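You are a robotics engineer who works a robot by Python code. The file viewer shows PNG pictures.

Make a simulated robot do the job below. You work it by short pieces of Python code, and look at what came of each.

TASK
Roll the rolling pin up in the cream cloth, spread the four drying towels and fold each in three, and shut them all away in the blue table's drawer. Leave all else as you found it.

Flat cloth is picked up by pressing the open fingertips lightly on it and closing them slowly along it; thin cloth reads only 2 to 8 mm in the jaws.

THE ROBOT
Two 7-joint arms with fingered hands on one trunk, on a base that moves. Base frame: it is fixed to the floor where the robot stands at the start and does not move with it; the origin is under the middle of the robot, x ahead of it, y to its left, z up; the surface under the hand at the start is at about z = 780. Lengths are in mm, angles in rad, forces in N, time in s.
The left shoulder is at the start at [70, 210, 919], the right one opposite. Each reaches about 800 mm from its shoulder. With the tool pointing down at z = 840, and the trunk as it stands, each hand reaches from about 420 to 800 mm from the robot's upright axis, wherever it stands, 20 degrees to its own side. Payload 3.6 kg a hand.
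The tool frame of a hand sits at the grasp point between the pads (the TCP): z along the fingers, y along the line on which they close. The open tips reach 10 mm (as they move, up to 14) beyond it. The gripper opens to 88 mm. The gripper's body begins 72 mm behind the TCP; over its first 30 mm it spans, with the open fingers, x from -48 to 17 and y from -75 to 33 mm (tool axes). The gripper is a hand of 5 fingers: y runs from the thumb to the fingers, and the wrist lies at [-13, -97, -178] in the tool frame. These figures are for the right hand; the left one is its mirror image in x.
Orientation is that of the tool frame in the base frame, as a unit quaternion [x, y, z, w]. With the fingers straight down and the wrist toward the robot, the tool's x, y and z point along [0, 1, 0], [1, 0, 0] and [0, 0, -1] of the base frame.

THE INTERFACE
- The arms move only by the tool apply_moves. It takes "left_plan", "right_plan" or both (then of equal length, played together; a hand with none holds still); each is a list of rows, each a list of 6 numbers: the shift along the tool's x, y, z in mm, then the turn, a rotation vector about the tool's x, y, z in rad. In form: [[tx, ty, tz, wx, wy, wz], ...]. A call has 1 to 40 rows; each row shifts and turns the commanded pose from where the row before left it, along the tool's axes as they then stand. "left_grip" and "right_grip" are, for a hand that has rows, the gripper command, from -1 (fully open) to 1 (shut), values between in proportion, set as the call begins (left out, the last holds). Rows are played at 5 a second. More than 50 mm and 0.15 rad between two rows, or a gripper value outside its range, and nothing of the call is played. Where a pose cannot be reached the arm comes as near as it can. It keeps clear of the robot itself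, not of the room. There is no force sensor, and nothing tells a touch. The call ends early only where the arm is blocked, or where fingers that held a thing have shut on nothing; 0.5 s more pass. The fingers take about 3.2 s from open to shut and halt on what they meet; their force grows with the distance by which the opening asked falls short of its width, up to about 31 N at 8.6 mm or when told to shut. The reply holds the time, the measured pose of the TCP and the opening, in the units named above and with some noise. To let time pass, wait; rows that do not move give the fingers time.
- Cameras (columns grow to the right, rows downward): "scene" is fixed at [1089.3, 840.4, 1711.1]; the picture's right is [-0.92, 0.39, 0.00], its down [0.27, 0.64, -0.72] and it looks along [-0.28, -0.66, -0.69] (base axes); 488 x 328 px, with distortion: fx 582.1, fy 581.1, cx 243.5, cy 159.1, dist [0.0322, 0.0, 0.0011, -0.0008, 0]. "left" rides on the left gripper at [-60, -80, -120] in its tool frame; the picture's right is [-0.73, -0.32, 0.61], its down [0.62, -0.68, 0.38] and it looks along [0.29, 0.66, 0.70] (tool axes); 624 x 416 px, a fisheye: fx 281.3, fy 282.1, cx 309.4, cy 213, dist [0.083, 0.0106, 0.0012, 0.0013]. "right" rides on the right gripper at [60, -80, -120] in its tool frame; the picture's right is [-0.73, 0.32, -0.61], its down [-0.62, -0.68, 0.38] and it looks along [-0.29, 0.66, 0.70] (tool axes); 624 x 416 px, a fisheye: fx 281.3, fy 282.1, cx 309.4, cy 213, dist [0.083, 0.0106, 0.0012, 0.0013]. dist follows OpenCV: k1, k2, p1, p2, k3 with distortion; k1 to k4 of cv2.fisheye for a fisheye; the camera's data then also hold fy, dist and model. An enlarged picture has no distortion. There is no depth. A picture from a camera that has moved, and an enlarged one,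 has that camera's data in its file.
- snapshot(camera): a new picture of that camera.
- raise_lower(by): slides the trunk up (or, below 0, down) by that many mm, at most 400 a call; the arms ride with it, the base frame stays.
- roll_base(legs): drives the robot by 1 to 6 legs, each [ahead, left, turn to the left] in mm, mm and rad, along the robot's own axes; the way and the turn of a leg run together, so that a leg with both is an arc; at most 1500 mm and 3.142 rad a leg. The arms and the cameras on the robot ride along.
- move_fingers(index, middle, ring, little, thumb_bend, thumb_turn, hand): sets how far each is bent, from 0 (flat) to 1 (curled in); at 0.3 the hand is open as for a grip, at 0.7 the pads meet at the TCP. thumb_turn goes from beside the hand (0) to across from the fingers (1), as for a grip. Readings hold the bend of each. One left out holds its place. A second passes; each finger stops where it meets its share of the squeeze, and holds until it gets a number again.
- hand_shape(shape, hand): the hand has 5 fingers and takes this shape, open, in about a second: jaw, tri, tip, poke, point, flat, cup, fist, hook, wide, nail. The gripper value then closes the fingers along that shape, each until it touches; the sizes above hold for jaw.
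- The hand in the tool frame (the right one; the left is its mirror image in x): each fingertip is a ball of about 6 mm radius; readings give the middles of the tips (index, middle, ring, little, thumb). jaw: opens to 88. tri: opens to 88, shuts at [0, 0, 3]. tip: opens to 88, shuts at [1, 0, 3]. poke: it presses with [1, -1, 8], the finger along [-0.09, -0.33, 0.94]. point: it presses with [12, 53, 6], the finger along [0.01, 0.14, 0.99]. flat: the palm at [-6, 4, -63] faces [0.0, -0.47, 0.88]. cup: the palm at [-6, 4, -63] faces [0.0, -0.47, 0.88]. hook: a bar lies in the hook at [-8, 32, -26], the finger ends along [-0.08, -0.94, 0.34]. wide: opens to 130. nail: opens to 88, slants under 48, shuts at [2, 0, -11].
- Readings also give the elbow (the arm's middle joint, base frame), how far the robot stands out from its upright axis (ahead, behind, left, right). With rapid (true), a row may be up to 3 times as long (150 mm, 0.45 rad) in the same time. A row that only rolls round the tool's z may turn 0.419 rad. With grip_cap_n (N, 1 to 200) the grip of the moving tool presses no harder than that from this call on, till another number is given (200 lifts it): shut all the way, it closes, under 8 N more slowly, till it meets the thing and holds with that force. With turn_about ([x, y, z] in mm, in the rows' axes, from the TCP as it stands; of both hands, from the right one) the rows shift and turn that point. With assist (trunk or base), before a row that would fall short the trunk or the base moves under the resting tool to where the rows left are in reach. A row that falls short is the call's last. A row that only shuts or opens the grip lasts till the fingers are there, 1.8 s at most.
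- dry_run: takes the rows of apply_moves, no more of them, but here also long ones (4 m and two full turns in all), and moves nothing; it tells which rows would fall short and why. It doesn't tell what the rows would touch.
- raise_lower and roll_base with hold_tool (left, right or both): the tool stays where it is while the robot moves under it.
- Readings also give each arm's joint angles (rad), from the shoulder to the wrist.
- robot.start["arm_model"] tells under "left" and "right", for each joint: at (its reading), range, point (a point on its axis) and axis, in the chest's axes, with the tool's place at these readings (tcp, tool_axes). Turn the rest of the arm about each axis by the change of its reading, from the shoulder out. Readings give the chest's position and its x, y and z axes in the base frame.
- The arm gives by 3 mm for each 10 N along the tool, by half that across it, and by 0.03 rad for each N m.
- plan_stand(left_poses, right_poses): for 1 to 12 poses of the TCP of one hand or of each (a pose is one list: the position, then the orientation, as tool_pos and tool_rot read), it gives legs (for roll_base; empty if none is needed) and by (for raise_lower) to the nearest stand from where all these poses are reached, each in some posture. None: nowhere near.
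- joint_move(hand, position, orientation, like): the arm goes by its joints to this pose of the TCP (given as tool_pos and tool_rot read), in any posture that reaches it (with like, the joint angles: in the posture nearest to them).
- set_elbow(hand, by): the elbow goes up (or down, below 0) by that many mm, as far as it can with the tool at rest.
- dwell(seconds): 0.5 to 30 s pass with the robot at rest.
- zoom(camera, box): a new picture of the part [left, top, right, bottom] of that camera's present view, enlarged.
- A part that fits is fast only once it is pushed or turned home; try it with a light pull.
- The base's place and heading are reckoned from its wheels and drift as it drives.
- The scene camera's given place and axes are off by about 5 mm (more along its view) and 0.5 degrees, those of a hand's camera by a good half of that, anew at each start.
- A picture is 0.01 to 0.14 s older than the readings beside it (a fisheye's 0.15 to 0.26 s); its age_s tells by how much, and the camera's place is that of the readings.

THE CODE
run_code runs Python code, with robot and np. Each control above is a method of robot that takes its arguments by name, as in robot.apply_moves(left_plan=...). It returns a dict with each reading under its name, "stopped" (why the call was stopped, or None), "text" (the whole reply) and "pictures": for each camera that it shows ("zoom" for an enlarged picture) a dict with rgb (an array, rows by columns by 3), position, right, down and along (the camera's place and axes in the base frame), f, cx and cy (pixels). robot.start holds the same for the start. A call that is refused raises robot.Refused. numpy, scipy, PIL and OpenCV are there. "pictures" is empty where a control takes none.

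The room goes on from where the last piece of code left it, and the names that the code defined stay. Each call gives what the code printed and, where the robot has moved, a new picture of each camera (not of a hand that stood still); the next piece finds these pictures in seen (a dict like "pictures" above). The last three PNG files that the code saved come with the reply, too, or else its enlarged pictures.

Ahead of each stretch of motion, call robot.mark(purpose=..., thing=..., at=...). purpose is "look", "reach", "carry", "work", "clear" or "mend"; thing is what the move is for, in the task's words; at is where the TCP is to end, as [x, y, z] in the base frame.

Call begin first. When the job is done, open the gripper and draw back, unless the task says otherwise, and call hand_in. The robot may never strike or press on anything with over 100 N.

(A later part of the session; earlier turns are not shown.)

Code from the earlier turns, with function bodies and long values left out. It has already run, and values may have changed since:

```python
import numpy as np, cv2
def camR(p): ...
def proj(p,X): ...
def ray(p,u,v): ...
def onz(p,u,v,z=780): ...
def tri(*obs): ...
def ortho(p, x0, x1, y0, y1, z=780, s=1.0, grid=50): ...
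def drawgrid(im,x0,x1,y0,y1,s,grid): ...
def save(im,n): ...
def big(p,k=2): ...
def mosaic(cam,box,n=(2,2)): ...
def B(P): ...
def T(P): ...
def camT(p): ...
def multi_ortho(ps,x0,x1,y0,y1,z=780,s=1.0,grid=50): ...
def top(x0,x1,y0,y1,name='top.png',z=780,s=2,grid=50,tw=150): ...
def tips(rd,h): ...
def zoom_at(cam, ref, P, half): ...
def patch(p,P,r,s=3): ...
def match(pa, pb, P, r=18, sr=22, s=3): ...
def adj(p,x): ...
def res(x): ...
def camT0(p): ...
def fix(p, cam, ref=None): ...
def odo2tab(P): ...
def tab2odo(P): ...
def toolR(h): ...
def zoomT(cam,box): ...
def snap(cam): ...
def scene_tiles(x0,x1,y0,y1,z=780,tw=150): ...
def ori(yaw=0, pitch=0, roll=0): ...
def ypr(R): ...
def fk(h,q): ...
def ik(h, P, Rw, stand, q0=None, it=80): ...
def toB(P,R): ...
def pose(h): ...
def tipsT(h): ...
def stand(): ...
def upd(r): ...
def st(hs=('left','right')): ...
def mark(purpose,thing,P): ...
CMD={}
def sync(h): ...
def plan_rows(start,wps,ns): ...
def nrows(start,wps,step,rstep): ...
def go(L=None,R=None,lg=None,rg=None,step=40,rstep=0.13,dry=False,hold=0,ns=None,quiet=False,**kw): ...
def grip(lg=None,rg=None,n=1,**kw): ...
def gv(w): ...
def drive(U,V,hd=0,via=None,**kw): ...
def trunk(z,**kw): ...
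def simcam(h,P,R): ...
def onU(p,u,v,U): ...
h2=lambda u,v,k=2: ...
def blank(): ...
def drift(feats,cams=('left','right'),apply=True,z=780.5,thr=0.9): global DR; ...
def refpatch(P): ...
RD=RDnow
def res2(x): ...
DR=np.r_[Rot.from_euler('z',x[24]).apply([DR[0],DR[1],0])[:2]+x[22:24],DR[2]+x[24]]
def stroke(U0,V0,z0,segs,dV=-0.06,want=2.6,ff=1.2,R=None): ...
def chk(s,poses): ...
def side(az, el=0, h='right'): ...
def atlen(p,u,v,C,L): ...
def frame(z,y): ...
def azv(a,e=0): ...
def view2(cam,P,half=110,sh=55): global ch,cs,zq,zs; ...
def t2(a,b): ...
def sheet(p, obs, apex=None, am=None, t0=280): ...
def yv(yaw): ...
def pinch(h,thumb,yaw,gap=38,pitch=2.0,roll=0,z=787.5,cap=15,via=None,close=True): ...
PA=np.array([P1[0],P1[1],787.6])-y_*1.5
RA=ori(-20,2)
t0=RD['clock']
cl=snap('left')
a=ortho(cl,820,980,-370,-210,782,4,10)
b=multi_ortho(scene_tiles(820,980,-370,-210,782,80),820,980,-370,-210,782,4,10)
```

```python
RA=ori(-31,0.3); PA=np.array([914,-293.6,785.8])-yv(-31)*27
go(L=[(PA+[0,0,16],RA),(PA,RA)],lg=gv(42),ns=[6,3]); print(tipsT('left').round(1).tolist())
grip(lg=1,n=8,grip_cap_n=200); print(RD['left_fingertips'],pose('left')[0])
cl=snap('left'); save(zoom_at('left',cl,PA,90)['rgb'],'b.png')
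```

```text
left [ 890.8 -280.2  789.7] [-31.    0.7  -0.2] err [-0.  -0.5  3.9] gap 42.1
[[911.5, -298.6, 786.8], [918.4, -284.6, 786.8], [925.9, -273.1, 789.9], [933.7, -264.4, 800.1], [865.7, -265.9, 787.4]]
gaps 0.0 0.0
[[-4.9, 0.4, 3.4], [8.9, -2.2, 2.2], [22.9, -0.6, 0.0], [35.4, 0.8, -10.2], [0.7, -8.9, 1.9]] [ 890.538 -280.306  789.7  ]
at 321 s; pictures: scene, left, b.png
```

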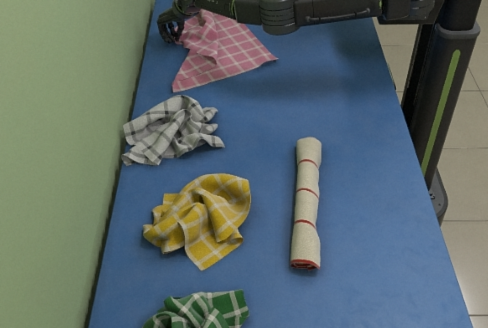

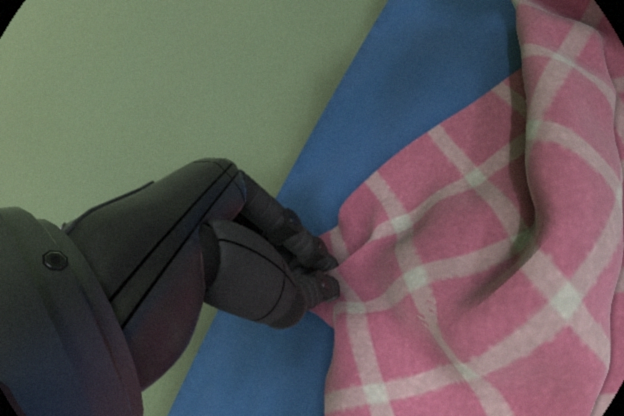

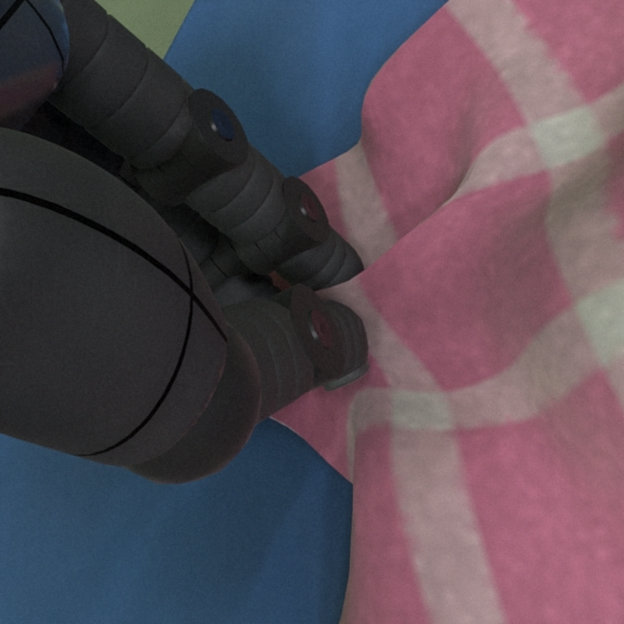

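```python
wl=[([880,-275,830],ori(-31,3)),([810,-255,1010],ori(-28,18)),([730,-232,1265],ori(-25,35))]
wr=[([838,-484,860],ori(15,9)),([800,-488,1020],ori(18,20)),([730,-472,1265],ori(22,35))]
r=go(L=wl,R=wr,step=[14,30,35],dry=True)
if 'every row is in reach' in r['text']:
    mark('work','pink drying towel',wl[-1][0]); go(L=wl,R=wr,lg=1,rg=1,step=[14,30,35],grip_cap_n=18); print(RD['left_fingertips'],RD['right_fingertips'])
```

```text
19 rows: every row is in reach
left fingertips at the last pose, as now bent (base frame): [[569.0, -500.0, 1263.0], [577.0, -489.0, 1262.0], [588.0, -479.0, 1264.0], [595.0, -468.0, 1274.0], [567.0, -491.0, 1258.0]]
right fingertips at the last pose, as now bent (base frame): [[480.0, -709.0, 1263.0], [476.0, -726.0, 1261.0], [473.0, -739.0, 1264.0], [469.0, -752.0, 1273.0], [474.0, -715.0, 1262.0]]
left [ 728.3 -232.  1265.5] [-24.8  34.9  -0.3] err [-1.7  0.   0.5] gap 0.0
right [ 729.4 -472.3 1265.1] [22.1 35.  -0.1] err [-0.6 -0.3  0.1] gap 0.0
[[-4.9, 0.4, 3.4], [6.8, -1.4, 3.0], [22.9, -0.6, 0.0], [35.4, 0.8, -10.2], [-1.2, -9.4, 2.1]] [[6.3, 3.5, 4.3], [-9.1, -0.8, 4.1], [-22.3, -2.2, 0.3], [-35.5, 0.2, -9.8], [1.5, -2.6, 1.5]]
at 326 s; pictures: scene, right, left
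```

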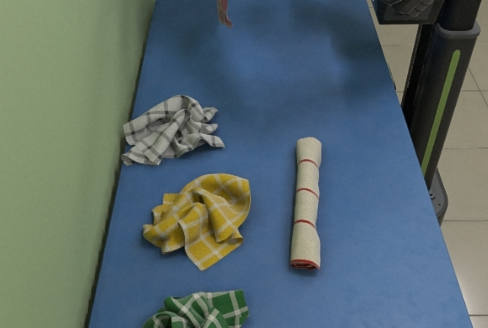

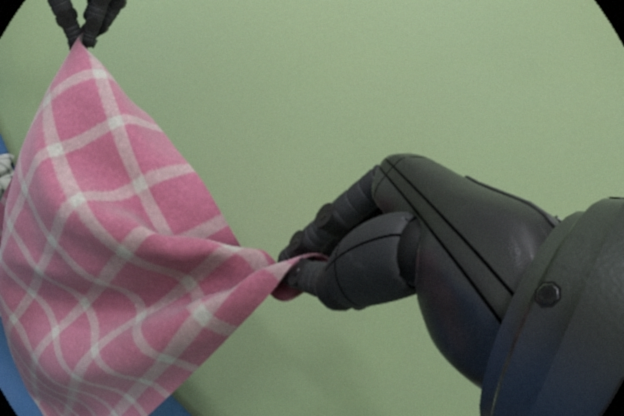

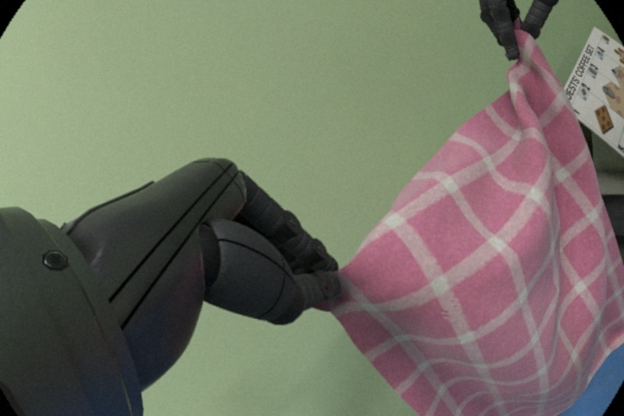

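```python
def ck(s,poses): return ' '.join('%d/%.2f'%(ik(h,P,R,s,it=70)[1:4:2]) for h,P,R in poses)
poses=[('left',[430,-225,786],ori(-45,2)),('right',[430,-480,786],ori(45,2)),('left',[435,-225,786],ori(-20,2)),('right',[435,-480,786],ori(20,2)),('left',[815,-225,786],ori(0,0)),('right',[815,-480,786],ori(0,0)),('left',[430,-225,1230],ori(-35,25)),('right',[430,-480,1230],ori(35,25)),('left',[690,-225,800],ori(-30,-25))]
for ub in(40,70,100):
    for cz in(1000,1060,1120): print(ub,cz,ck((ub,-250,0,cz),poses))
blank()
```

```text
40 1000 0/0.15 0/0.15 0/0.13 1/0.03 38/0.32 15/0.03 0/0.22 0/0.07 0/0.06
40 1060 0/0.21 0/0.20 0/0.17 0/0.08 52/0.03 24/0.05 0/0.28 0/0.15 2/0.10
40 1120 0/0.30 0/0.30 0/0.14 0/0.19 70/0.04 37/0.12 0/0.27 0/0.25 12/0.07
70 1000 0/0.05 0/0.05 0/0.04 22/0.03 7/0.26 0/0.50 0/0.19 0/0.03 0/0.17
70 1060 0/0.11 0/0.10 0/0.10 9/0.03 16/0.03 0/0.55 0/0.25 0/0.10 0/0.23
70 1120 0/0.21 0/0.21 0/0.08 0/0.10 30/0.10 0/0.16 0/0.20 0/0.21 0/0.27
100 1000 16/0.03 15/0.03 17/0.03 42/0.03 0/0.39 0/0.47 0/0.16 0/0.03 0/0.22
100 1060 3/0.03 3/0.03 3/0.03 29/0.03 0/0.42 0/0.56 0/0.22 0/0.05 0/0.26
100 1120 0/0.13 0/0.12 0/0.03 2/0.03 0/0.30 0/0.66 0/0.14 0/0.16 0/0.30
at 326 s; pictures: a.png
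```

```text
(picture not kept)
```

```python
mark('carry','pink drying towel',[410,-222,1240])
trunk(1110); drive(100,-250,0)
wl=[([410,-222,1240],ori(-48,25))]; wr=[([410,-476,1240],ori(48,25))]
wl2=[([420,-222,1195],ori(-46,24)),([620,-222,1000],ori(-30,15)),([790,-222,835],ori(-14,3)),([820,-222,797],ori(-10,0))]
wr2=[([420,-476,1195],ori(46,24)),([625,-476,1000],ori(30,15)),([800,-476,835],ori(14,3)),([832,-476,797],ori(10,0))]
go(L=wl+wl2,R=wr+wr2,dry=True)
```

```text
left [ 606.4 -231.2 1315.6] [-24.6  35.   -0. ] gap 0.0 q [ 2.23  0.61 -1.35  1.82  1.27 -1.19  0.98]
right [ 608.7 -471.5 1315.5] [22.3 35.  -0. ] gap 0.0 q [ 1.96  1.05 -1.    1.84  1.44 -1.26  0.5 ]
stand [ 104.3 -247.9    0.4 1110.3] t 330.2
25 rows: every row is in reach
left fingertips at the last pose, as now bent (base frame): [[658.0, -528.0, 794.0], [662.0, -517.0, 794.0], [671.0, -504.0, 797.0], [680.0, -494.0, 807.0], [652.0, -519.0, 794.0]]
right fingertips at the last pose, as now bent (base frame): [[573.0, -755.0, 793.0], [565.0, -769.0, 793.0], [561.0, -783.0, 797.0], [560.0, -796.0, 807.0], [567.0, -759.0, 795.0]]
at 330 s; pictures: scene, right, left
```

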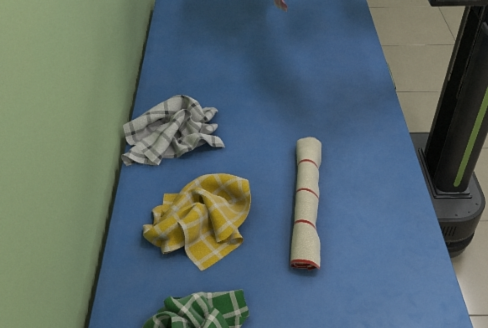

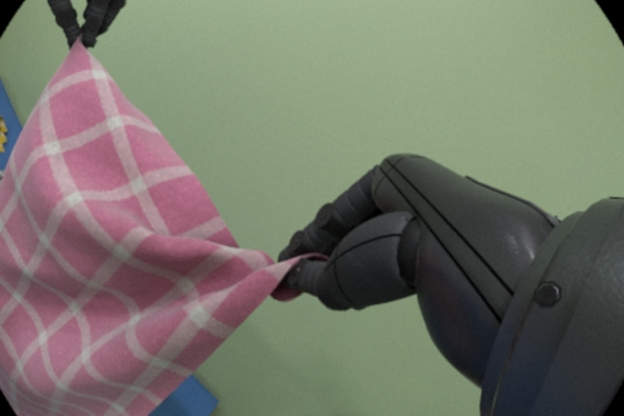

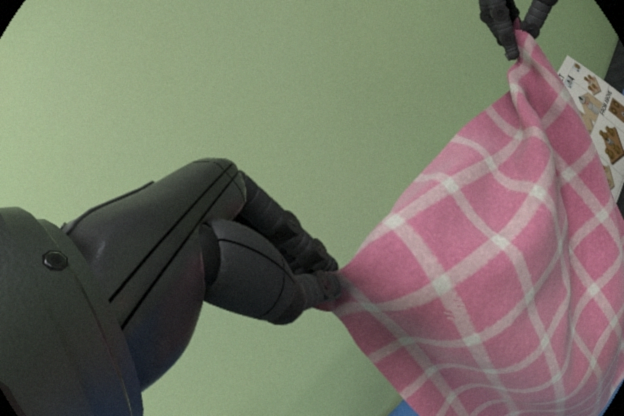

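```python
mark('work','pink drying towel',wl[0][0]); go(L=wl,R=wr,step=22)
```

```text
left [ 410.1 -222.3 1239.7] [-48.  25.   0.] err [ 0.1 -0.3 -0.3] gap 0.0
right [ 410.2 -475.9 1240.1] [48.2 25.1  0. ] err [0.2 0.1 0.1] gap 0.0
at 334 s; pictures: scene, right, left
```

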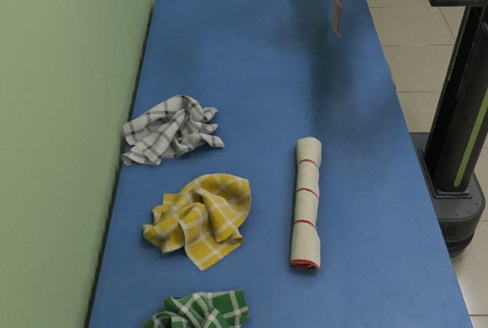

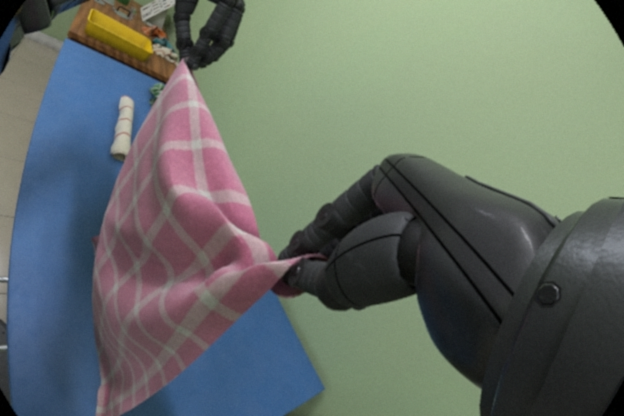

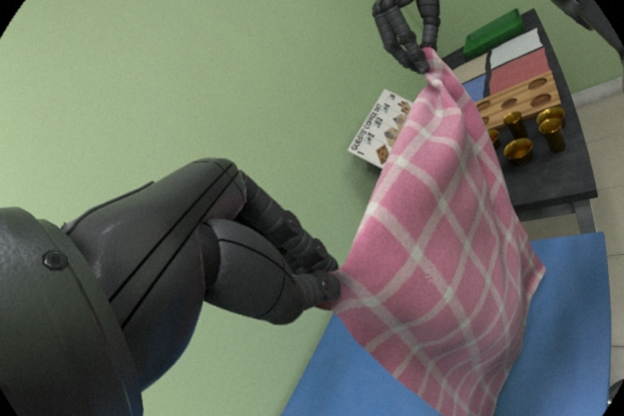

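```python
cs=snap('scene'); cl=snap('left'); cr=snap('right')
zs=zoom_at('scene',cs,[410,-350,830],55); za=zoom_at('left',cl,[410,-350,1000],130); zb=zoom_at('right',cr,[410,-350,1000],130)
W=np.zeros((624,624*2+488,3),np.uint8); W[:zs['rgb'].shape[0],:488]=zs['rgb']; W[:,488:1112]=za['rgb']; W[:,1112:]=zb['rgb']; save(W,'d.png')
```

```text
at 336 s; pictures: d.png
```

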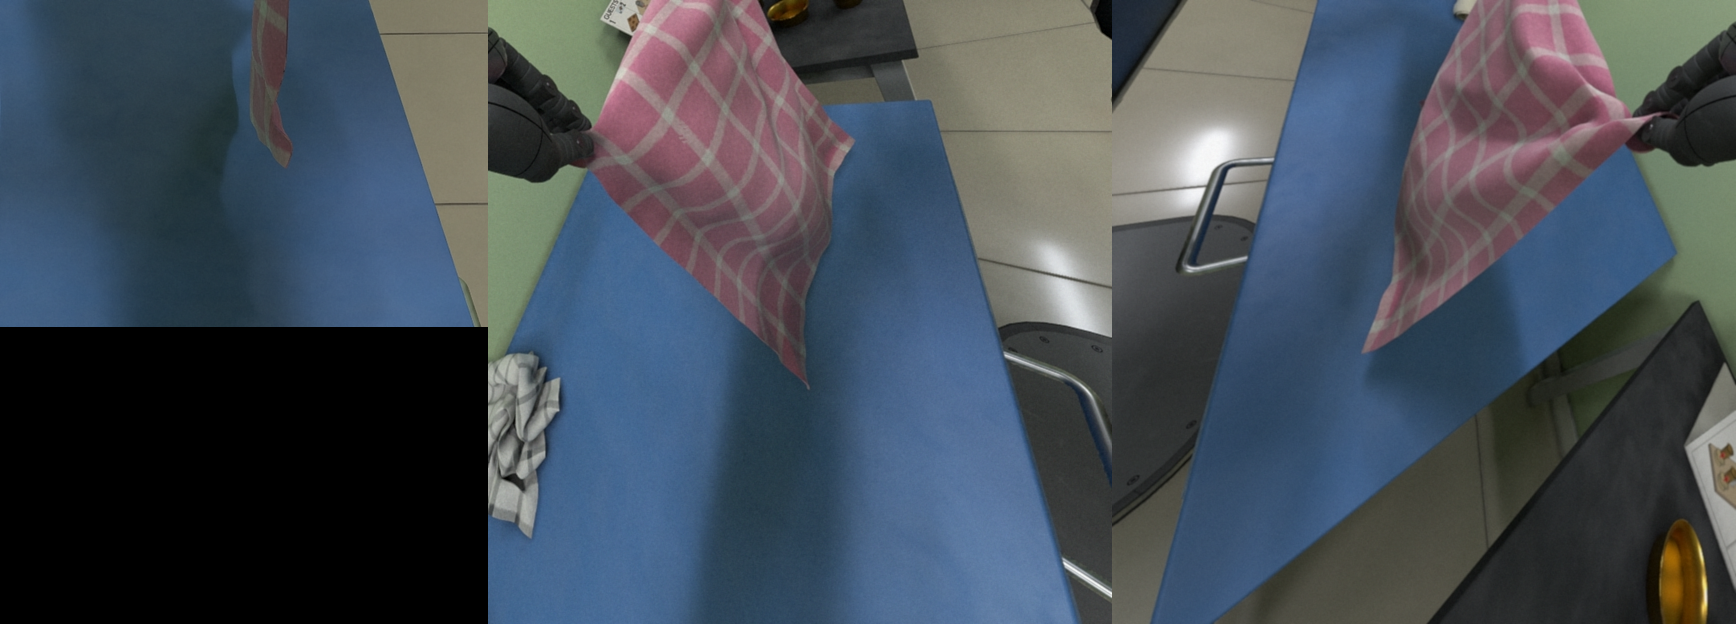

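```python
Bc=tri((zs,287,167),(za,808-488,388)); Ac=tri((za,853-488,140),(zb,1364-1112,352)); print(Bc,Ac)
Lh=1240-(Bc[0][2]+Ac[0][2])/2; print('hang',Lh)
z0=780+Lh
wl2=[([412,-222,z0],ori(-47,25)),([445,-222,z0-32],ori(-44,23)),([640,-222,z0-220],ori(-30,15)),([400+Lh-25,-222,825],ori(-14,3)),([400+Lh+5,-222,797],ori(-10,0))]
wr2=[([412,-476,z0],ori(47,25)),([445,-476,z0-32],ori(44,23)),([642,-476,z0-220],ori(30,15)),([400+Lh-20,-476,825],ori(14,3)),([400+Lh+12,-476,797],ori(10,0))]
r=go(L=wl2,R=wr2,dry=True)
if 'every row is in reach' in r['text']:
    mark('work','pink drying towel',wl2[-1][0]); go(L=wl2,R=wr2,step=[20,20,30,30,15])
    cl=snap('left'); cr=snap('right')
    save(np.hstack([zoom_at('left',cl,pose('left')[0]+[-10,-20,-10],130)['rgb'],zoom_at('right',cr,pose('right')[0]+[-10,20,-10],130)['rgb']]),'d.png')
```

```text
(array([ 409. , -169.4,  858.9]), [0.6, 0.6]) (array([ 372.3, -475.5,  830. ]), [2.7, 2.7])
hang 395.54999999999995
18 rows: left hand would fall short: row 2 (row 2: joint 4 at its end (1 is at the shoulder); short by 6.0 mm and 0.0 rad; another posture of the arm reaches the last pose; with assist the robot looks for a place from which the rows are in reach)
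left fingertips at the last pose, as now bent (base frame): [[639.0, -521.0, 793.0], [643.0, -509.0, 793.0], [653.0, -496.0, 796.0], [662.0, -487.0, 806.0], [633.0, -512.0, 793.0]]
right fingertips at the last pose, as now bent (base frame): [[551.0, -745.0, 793.0], [543.0, -759.0, 793.0], [539.0, -773.0, 797.0], [538.0, -786.0, 807.0], [545.0, -749.0, 795.0]]
at 338 s; pictures: scene
```

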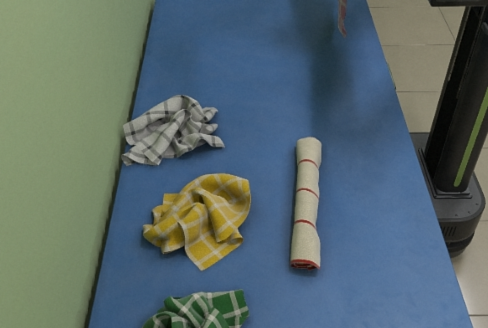

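```python
wl2=[([424,-222,1165],ori(-52,22)),([455,-222,1133],ori(-48,21)),([640,-222,950],ori(-30,13)),([775,-222,820],ori(-14,3)),([802,-222,797],ori(-10,0))]
wr2=[([424,-476,1188],ori(50,23)),([457,-476,1156],ori(46,22)),([655,-476,965],ori(30,14)),([800,-476,824],ori(14,3)),([828,-476,797],ori(10,0))]
r=go(L=wl2,R=wr2,dry=True)
if 'every row is in reach' in r['text']:
    mark('work','pink drying towel',wl2[-1][0]); go(L=wl2,R=wr2,step=[20,20,30,30,15])
    cl=snap('left'); cr=snap('right')
    save(np.hstack([zoom_at('left',cl,pose('left')[0]+[-10,-20,-10],130)['rgb'],zoom_at('right',cr,pose('right')[0]+[-10,20,-10],130)['rgb']]),'d.png')
```

```text
18 rows: every row is in reach
left fingertips at the last pose, as now bent (base frame): [[640.0, -521.0, 794.0], [644.0, -510.0, 794.0], [654.0, -497.0, 797.0], [663.0, -487.0, 807.0], [634.0, -513.0, 794.0]]
right fingertips at the last pose, as now bent (base frame): [[569.0, -753.0, 793.0], [562.0, -768.0, 793.0], [557.0, -781.0, 797.0], [556.0, -794.0, 807.0], [563.0, -758.0, 795.0]]
left [ 802.7 -223.6  797.3] [-10.2   0.1  -0.2] err [ 0.7 -1.6  0.3] gap 0.0
right [ 829.5 -475.6  797.2] [10.3 -0.2  0.1] err [1.5 0.4 0.2] gap 0.0
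at 344 s; pictures: scene, right, left, d.png
```

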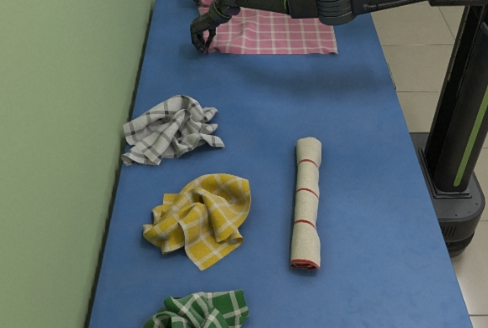

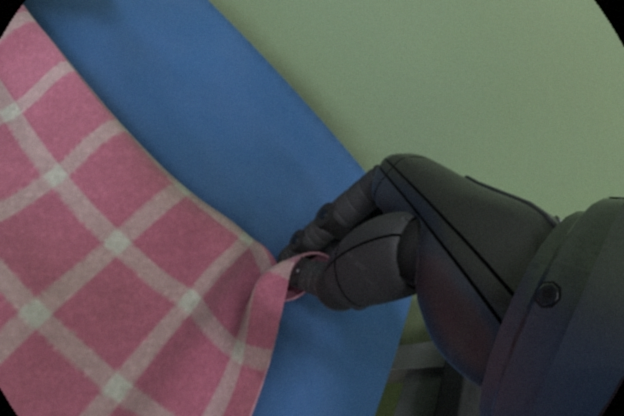

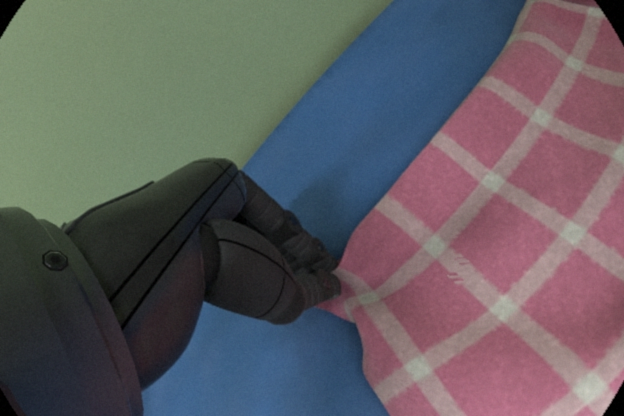

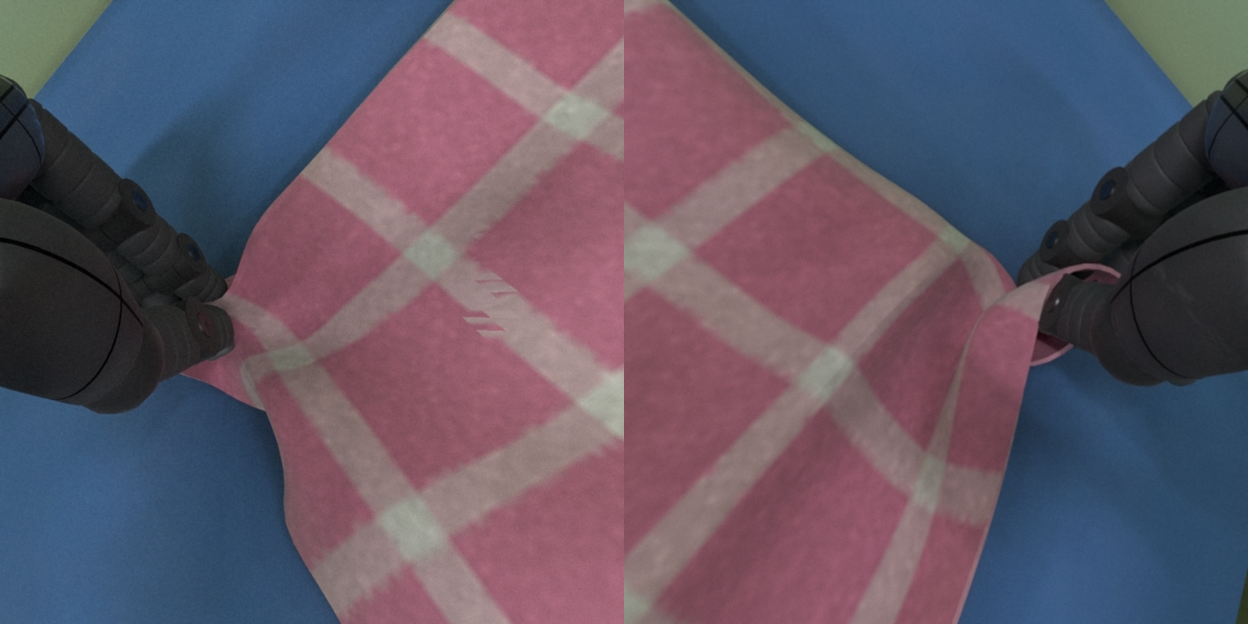

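```python
mark('clear','pink drying towel',[840,-215,870])
go(R=[([826,-478,812],ori(35,12))],L=[([803,-222,795],ori(-10,0))],step=10)
go(L=[([806,-221,794],ori(-10,0))],R=[([828,-480,812],ori(35,12))],lg=gv(44),rg=gv(36),ns=[5])
go(L=[([825,-218,797],ori(-10,3)),([815,-218,860],ori(-15,5))],R=[([858,-500,812],ori(25,15)),([835,-500,870],ori(20,10))],step=[12,25])
go(L=[([640,-190,900],ori(-30,3))],R=[([640,-510,900],ori(30,3))],step=45)
cl=snap('left'); cr=snap('right')
a=ortho(cl,360,920,-560,-150,782,1.5,50); b=ortho(cr,360,920,-560,-150,782,1.5,50); c=multi_ortho(scene_tiles(360,920,-540,-150,782,110),360,920,-560,-150,782,1.5,50); save(np.hstack([a,b,c]),'e.png')
```

```text
left [ 803.3 -223.2  795.3] [-10.2   0.3  -0.2] err [ 0.3 -1.2  0.3] gap 0.0
right [ 827.9 -477.6  812.2] [35.2 12.  -0.3] err [1.9 0.4 0.2] gap 0.0
left [ 806.8 -222.9  794.3] [-10.2   0.3  -0.2] err [ 0.8 -1.9  0.3] gap 43.7
right [ 829.  -479.9  811.6] [35.2 12.  -0.3] err [ 1.   0.1 -0.4] gap 35.9
left [ 816.2 -219.4  860.2] [-14.9   5.1  -0.2] err [ 1.2 -1.4  0.2] gap 43.7
right [ 835.4 -500.   869.7] [20.2 10.   0.1] err [ 0.4  0.  -0.3] gap 35.9
left [ 640.3 -190.8  900.1] [-29.9   3.   -0.3] err [ 0.3 -0.8  0.1] gap 43.7
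right [ 640.8 -510.6  899.9] [30.4  3.1 -0. ] err [ 0.8 -0.6 -0.1] gap 35.9
at 353 s; pictures: scene, right, left, e.png
```

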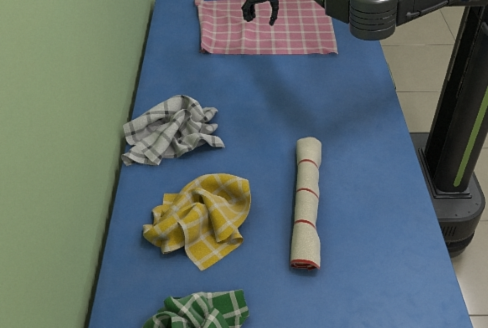

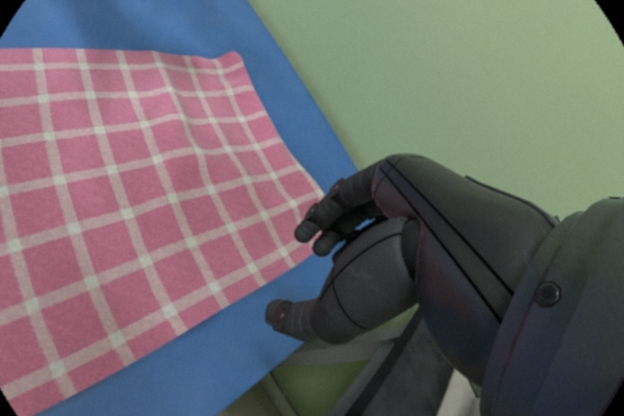

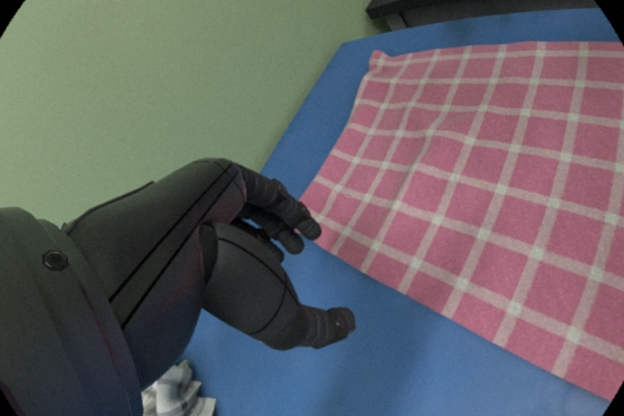

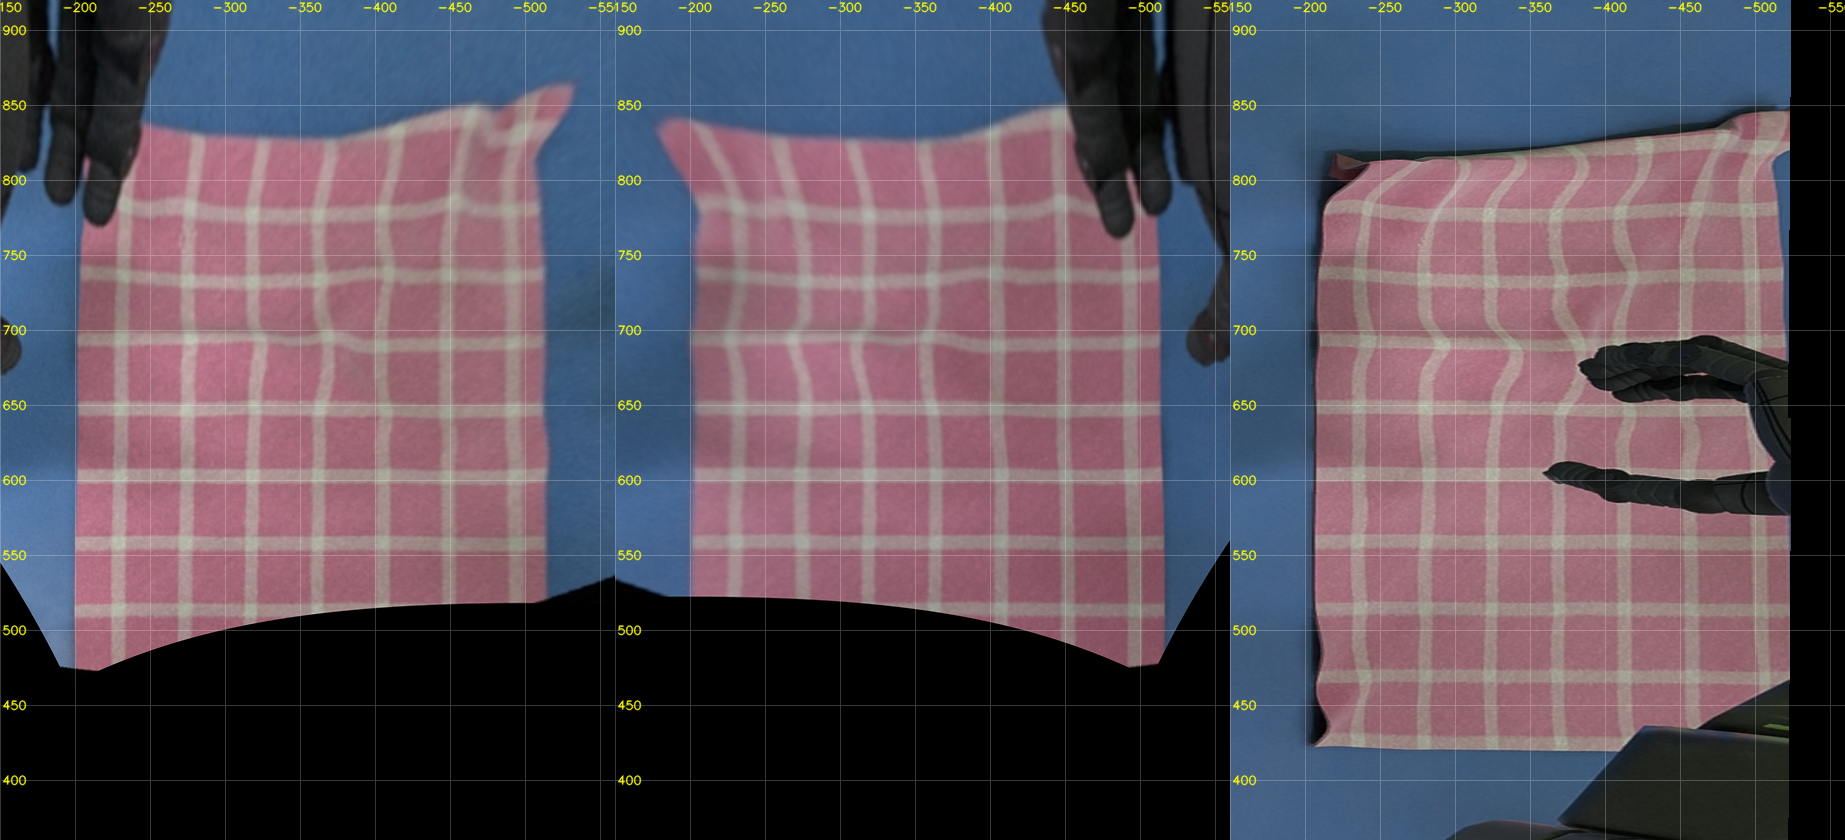

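```python
DR[1]+=-7; sync('left'); sync('right')
PLn,RLn=pinch('left',(433,-218),-45,42); PRn,RRn=pinch('right',(429,-509),45,42)
mark('reach','pink drying towel',PLn)
r=go(L=[(PLn+[10,0,50],RLn),(PLn,RLn)],R=[(PRn+[10,0,50],RRn),(PRn,RRn)],dry=True)
go(L=[(PLn+[10,0,50],RLn)],R=[(PRn+[10,0,50],RRn)],lg=gv(42),rg=gv(42),step=40)
def corners(PL,PR,r=60,s=4):
    global cl,cr
    cl=snap('left'); cr=snap('right')
    a=ortho(zoom_at('left',cl,[PL[0],PL[1],782],130),PL[0]-r,PL[0]+r,PL[1]-r,PL[1]+r,782,s,10); b=ortho(zoom_at('right',cr,[PR[0],PR[1],782],130),PR[0]-r,PR[0]+r,PR[1]-r,PR[1]+r,782,s,10)
    save(np.hstack([a,b]),'e.png')
corners((450,-240),(450,-490))
```

```text
7 rows: every row is in reach
left fingertips at the last pose, as now bent (base frame): [[325.0, -410.0, 783.0], [338.0, -405.0, 784.0], [351.0, -400.0, 787.0], [363.0, -397.0, 797.0], [309.0, -356.0, 782.0]]
right fingertips at the last pose, as now bent (base frame): [[235.0, -599.0, 784.0], [240.0, -612.0, 785.0], [245.0, -625.0, 788.0], [251.0, -637.0, 798.0], [191.0, -621.0, 783.0]]
left [ 462.7 -236.4  837.3] [-45.    1.8   0.5] err [ 0.6  0.7 -0.2] gap 42.3
right [ 458.4 -489.4  838.3] [44.8  2.2 -0.2] err [0.3 0.6 0.8] gap 41.4
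at 354 s; pictures: scene, right, left, e.png
```

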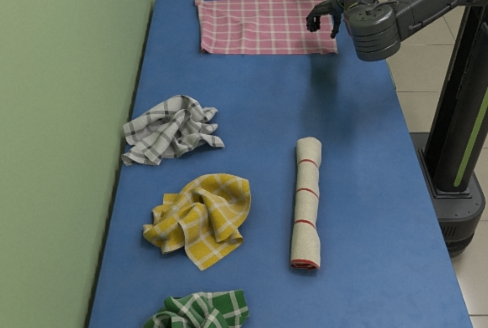

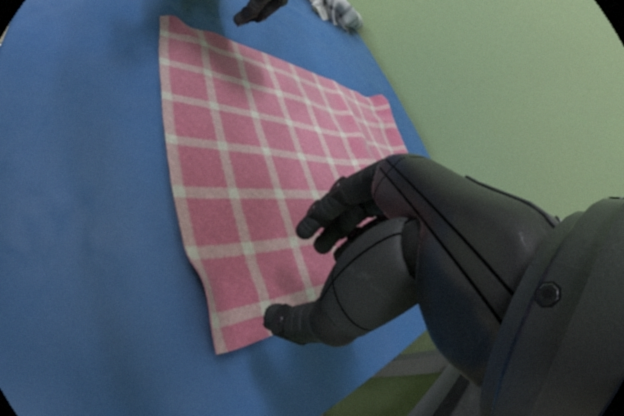

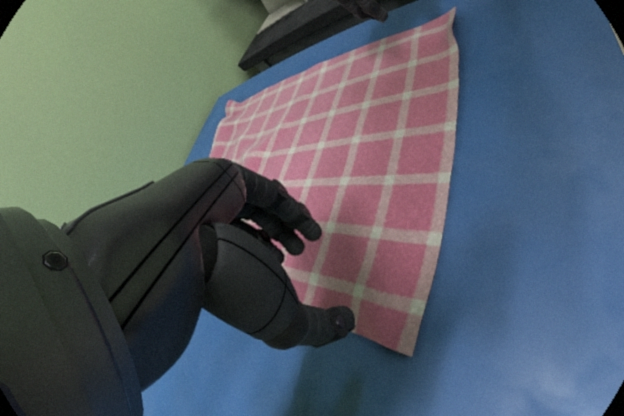

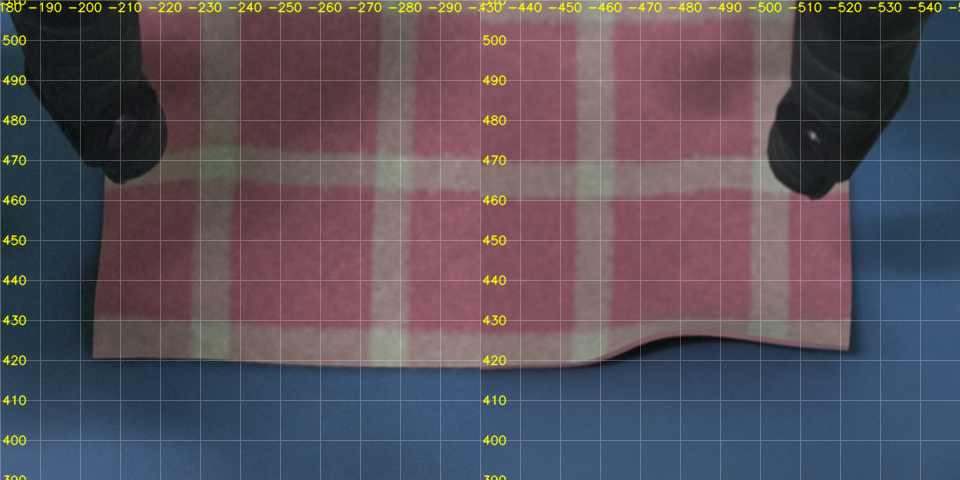

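```python
PLn,RLn=pinch('left',(432,-215),-45,42,pitch=2.6,z=786.6); PRn,RRn=pinch('right',(430,-510),45,42,pitch=2.6,z=786.6)
go(L=[(PLn+[0,0,10],RLn),(PLn,RLn)],R=[(PRn+[0,0,10],RRn),(PRn,RRn)],step=[22,5])
for h in('left','right'): print(tipsT(h)[[0,1,4],2].round(1))
mark('work','pink drying towel',PLn+[-80,0,0])
cL_,cR_=CMD['left'],CMD['right']; pL,pR=pose('left')[0],pose('right')[0]
s=stand(); drive(s[0]-80,s[1],s[2])
for h,c0,p0 in(('left',cL_,pL),('right',cR_,pR)):
    d=pose(h)[0]-p0; d[2]=0; CMD[h]=(c0[0]+d,CMD[h][1])
cl=snap('left'); cr=snap('right')
c=multi_ortho(scene_tiles(300,900,-540,-150,782,110),300,900,-560,-150,782,1.5,50); a=ortho(cl,300,900,-560,-150,782,1.5,50); b=ortho(cr,300,900,-560,-150,782,1.5,50); save(np.hstack([a,b,c]),'e.png')
```

```text
left [ 449.7 -233.   790.5] [-45.1   2.2   0.3] err [-1.4  1.1  3.9] gap 42.1
right [ 448.  -489.4  791. ] [44.9  2.4 -0. ] err [-1.1  1.5  4.4] gap 42.1
[787.7 789.4 788.2]
[788.3 789.9 787.4]
STOPPED: stopped in leg 1: the robot was blocked (the scanner: something stands in an arm's way); the commanded pose is now the measured one
left [ 450.  -233.7  791.4] [-45.2   2.1   0.4] gap 43.0 q [ 1.25  0.72 -1.85  2.38  0.42 -1.07  1.15]
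right [ 448.1 -489.8  791.8] [45.   2.2 -0. ] gap 42.1 q [ 0.97  1.53 -1.57  2.39  0.87 -0.52  0.32]
stand [ 103.  -261.6   -0.  1110.4] t 358.5
at 359 s; pictures: scene, right, left, e.png
```

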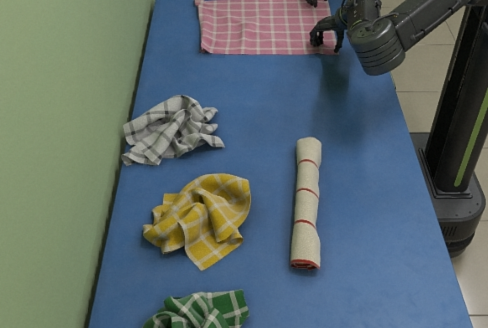

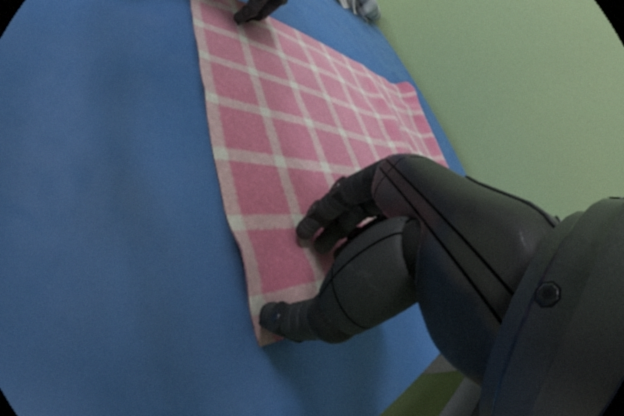

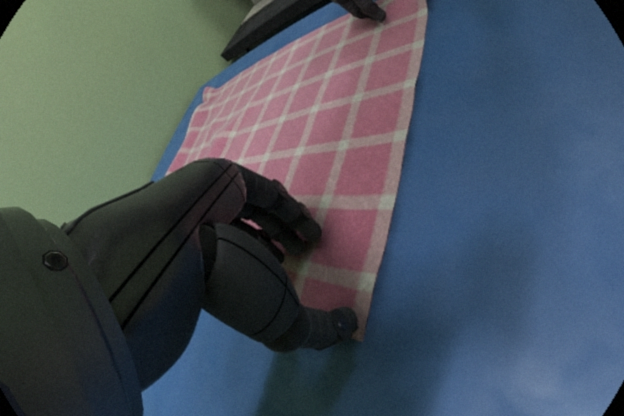

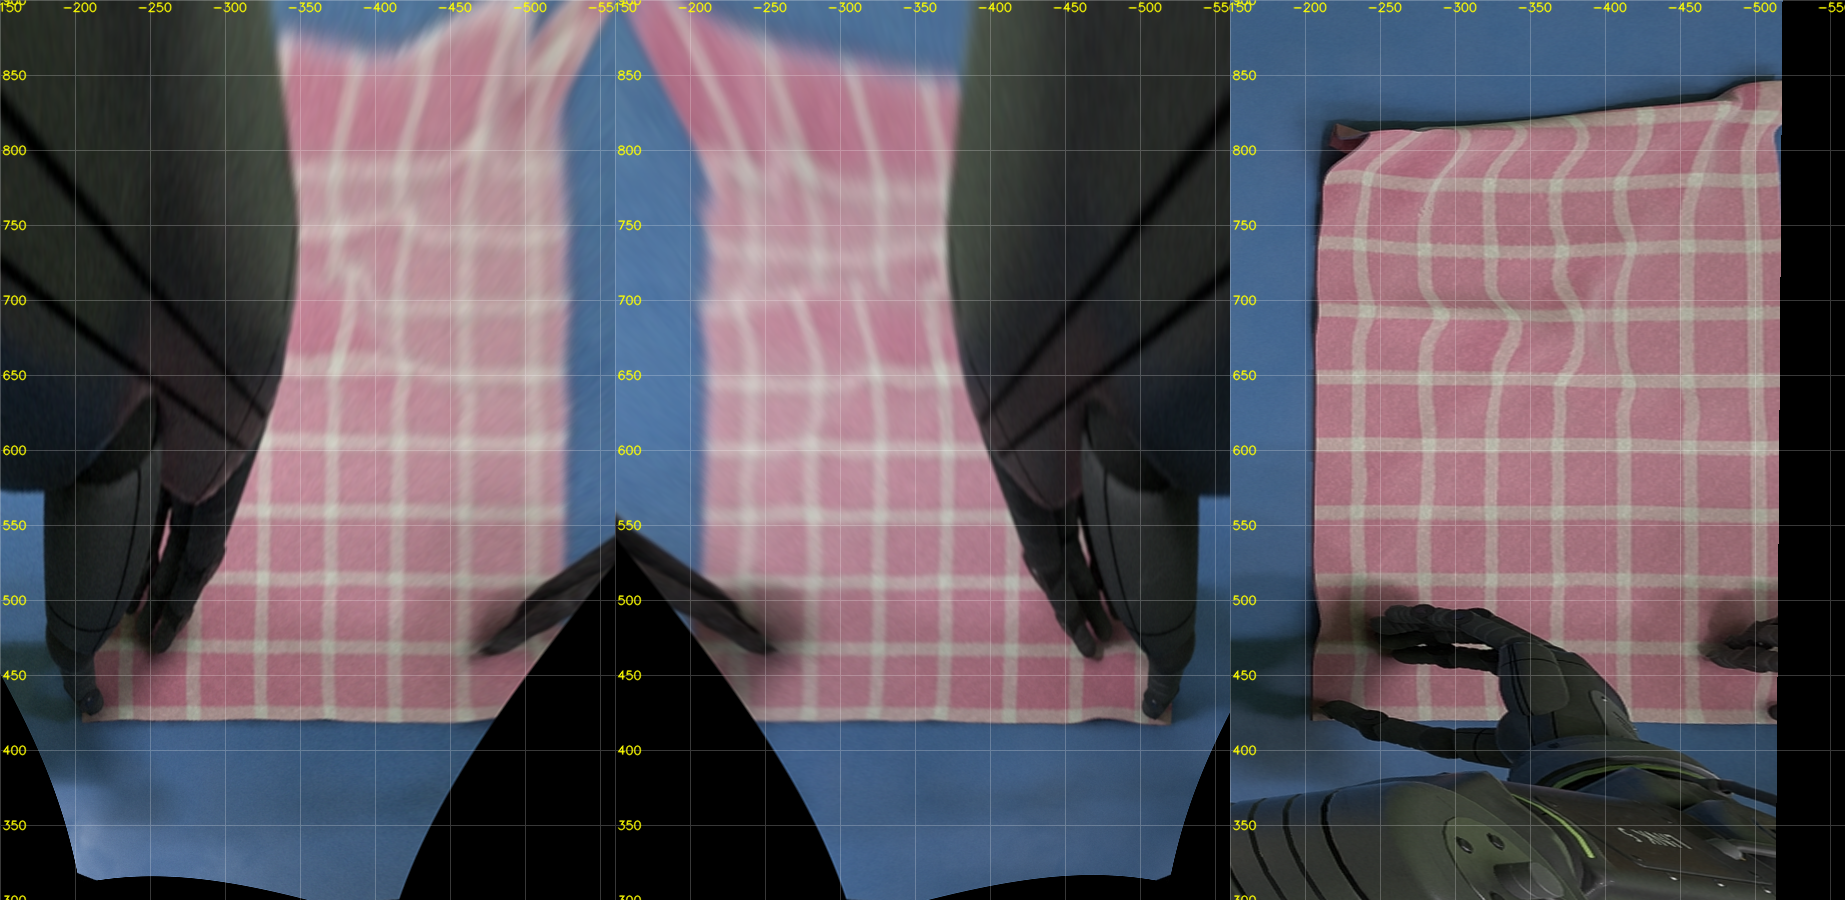

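```python
import inspect
sync('left'); sync('right')
print(st())
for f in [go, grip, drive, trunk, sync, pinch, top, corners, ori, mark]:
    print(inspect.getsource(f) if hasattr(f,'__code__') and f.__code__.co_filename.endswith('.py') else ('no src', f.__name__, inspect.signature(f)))
```

```text
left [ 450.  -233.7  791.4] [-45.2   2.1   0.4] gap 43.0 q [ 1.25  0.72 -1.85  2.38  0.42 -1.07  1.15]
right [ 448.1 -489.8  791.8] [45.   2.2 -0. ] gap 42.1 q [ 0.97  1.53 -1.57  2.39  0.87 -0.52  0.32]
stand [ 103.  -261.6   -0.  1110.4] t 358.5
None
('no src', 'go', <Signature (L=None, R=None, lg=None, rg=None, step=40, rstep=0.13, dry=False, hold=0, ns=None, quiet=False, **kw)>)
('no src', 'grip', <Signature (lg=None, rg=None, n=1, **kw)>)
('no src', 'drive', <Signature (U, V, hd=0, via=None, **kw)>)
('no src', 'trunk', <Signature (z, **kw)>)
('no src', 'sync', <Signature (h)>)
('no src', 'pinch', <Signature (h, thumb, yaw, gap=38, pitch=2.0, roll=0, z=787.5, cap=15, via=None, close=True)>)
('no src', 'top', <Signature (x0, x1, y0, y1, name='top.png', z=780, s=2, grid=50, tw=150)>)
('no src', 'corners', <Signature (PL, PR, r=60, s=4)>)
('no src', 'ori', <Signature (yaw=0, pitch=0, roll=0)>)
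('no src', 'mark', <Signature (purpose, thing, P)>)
at 359 s; pictures: none, as the robot has not moved
```

```python
import glob
p=snap('scene')
from PIL import Image
im=Image.fromarray(p['rgb']).resize((488*3,328*3),Image.LANCZOS); im.save('sc_a1.png')
```

```text
at 359 s; pictures: sc_a1.png
```

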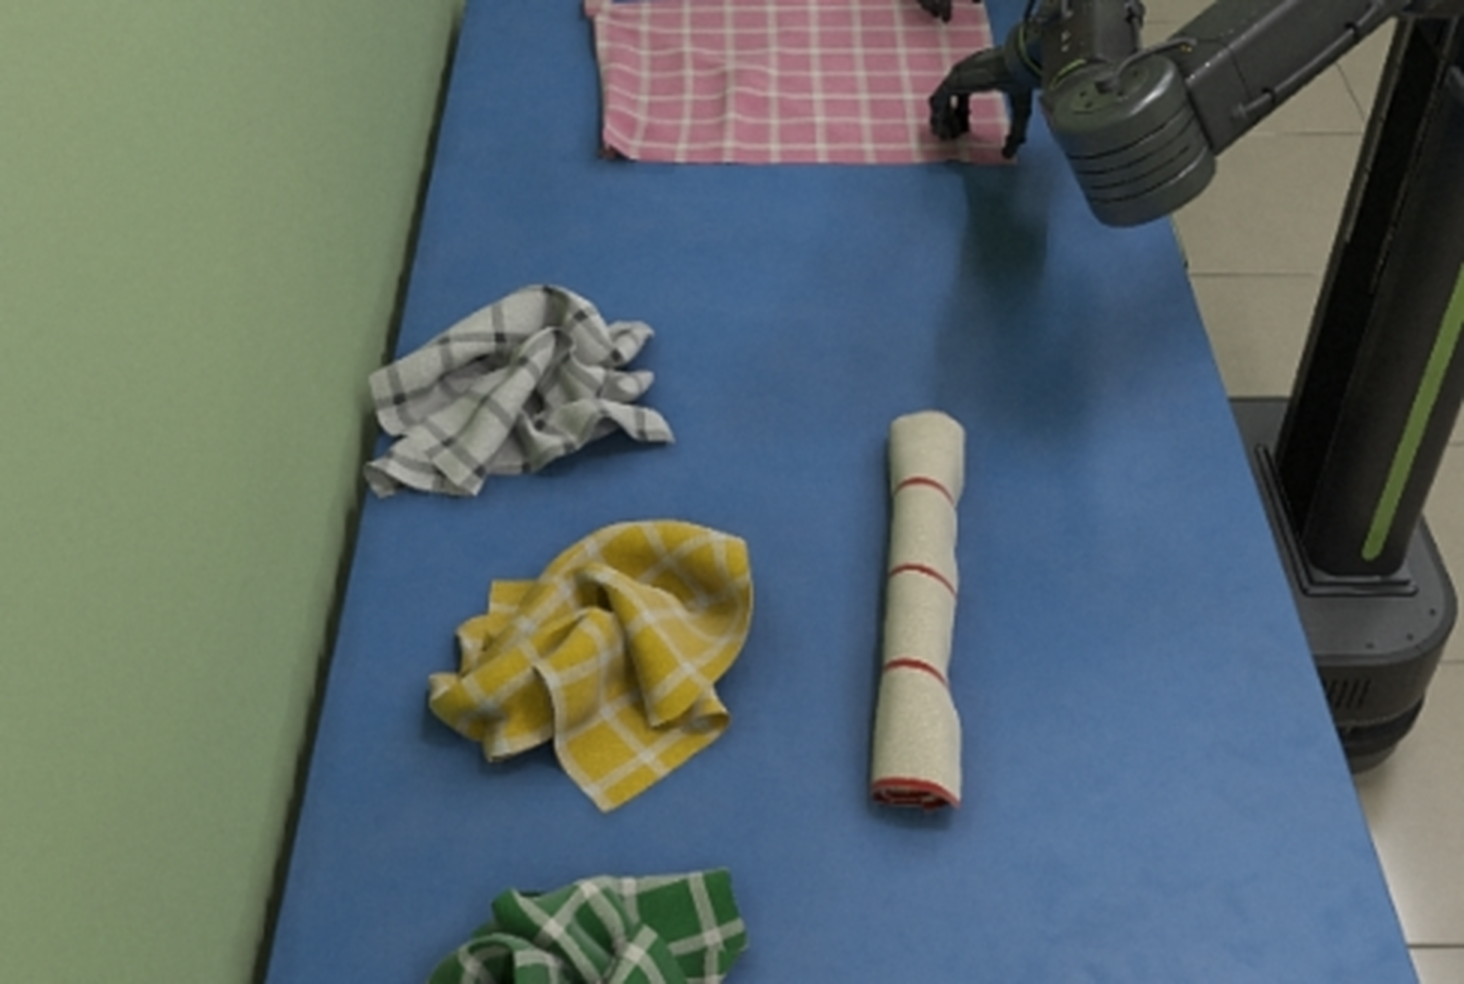

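```python
top(380,920,-560,-160,'pk_top.png',z=782,s=2.5,grid=50,tw=110)
corners(pose('left')[0],pose('right')[0])
print(tipsT('left').round(1)); print(tipsT('right').round(1))
```

```text
[[ 466.1 -256.2  788.5]
 [ 476.3 -246.   790.3]
 [ 485.4 -237.4  792.2]
 [ 494.4 -229.9  802.6]
 [ 429.  -213.6  788.4]]
[[ 463.5 -466.5  789.1]
 [ 473.  -476.5  790.6]
 [ 483.4 -486.7  793.2]
 [ 494.6 -495.5  803.6]
 [ 427.2 -508.7  787.3]]
at 359 s; pictures: pk_top.png, e.png
```

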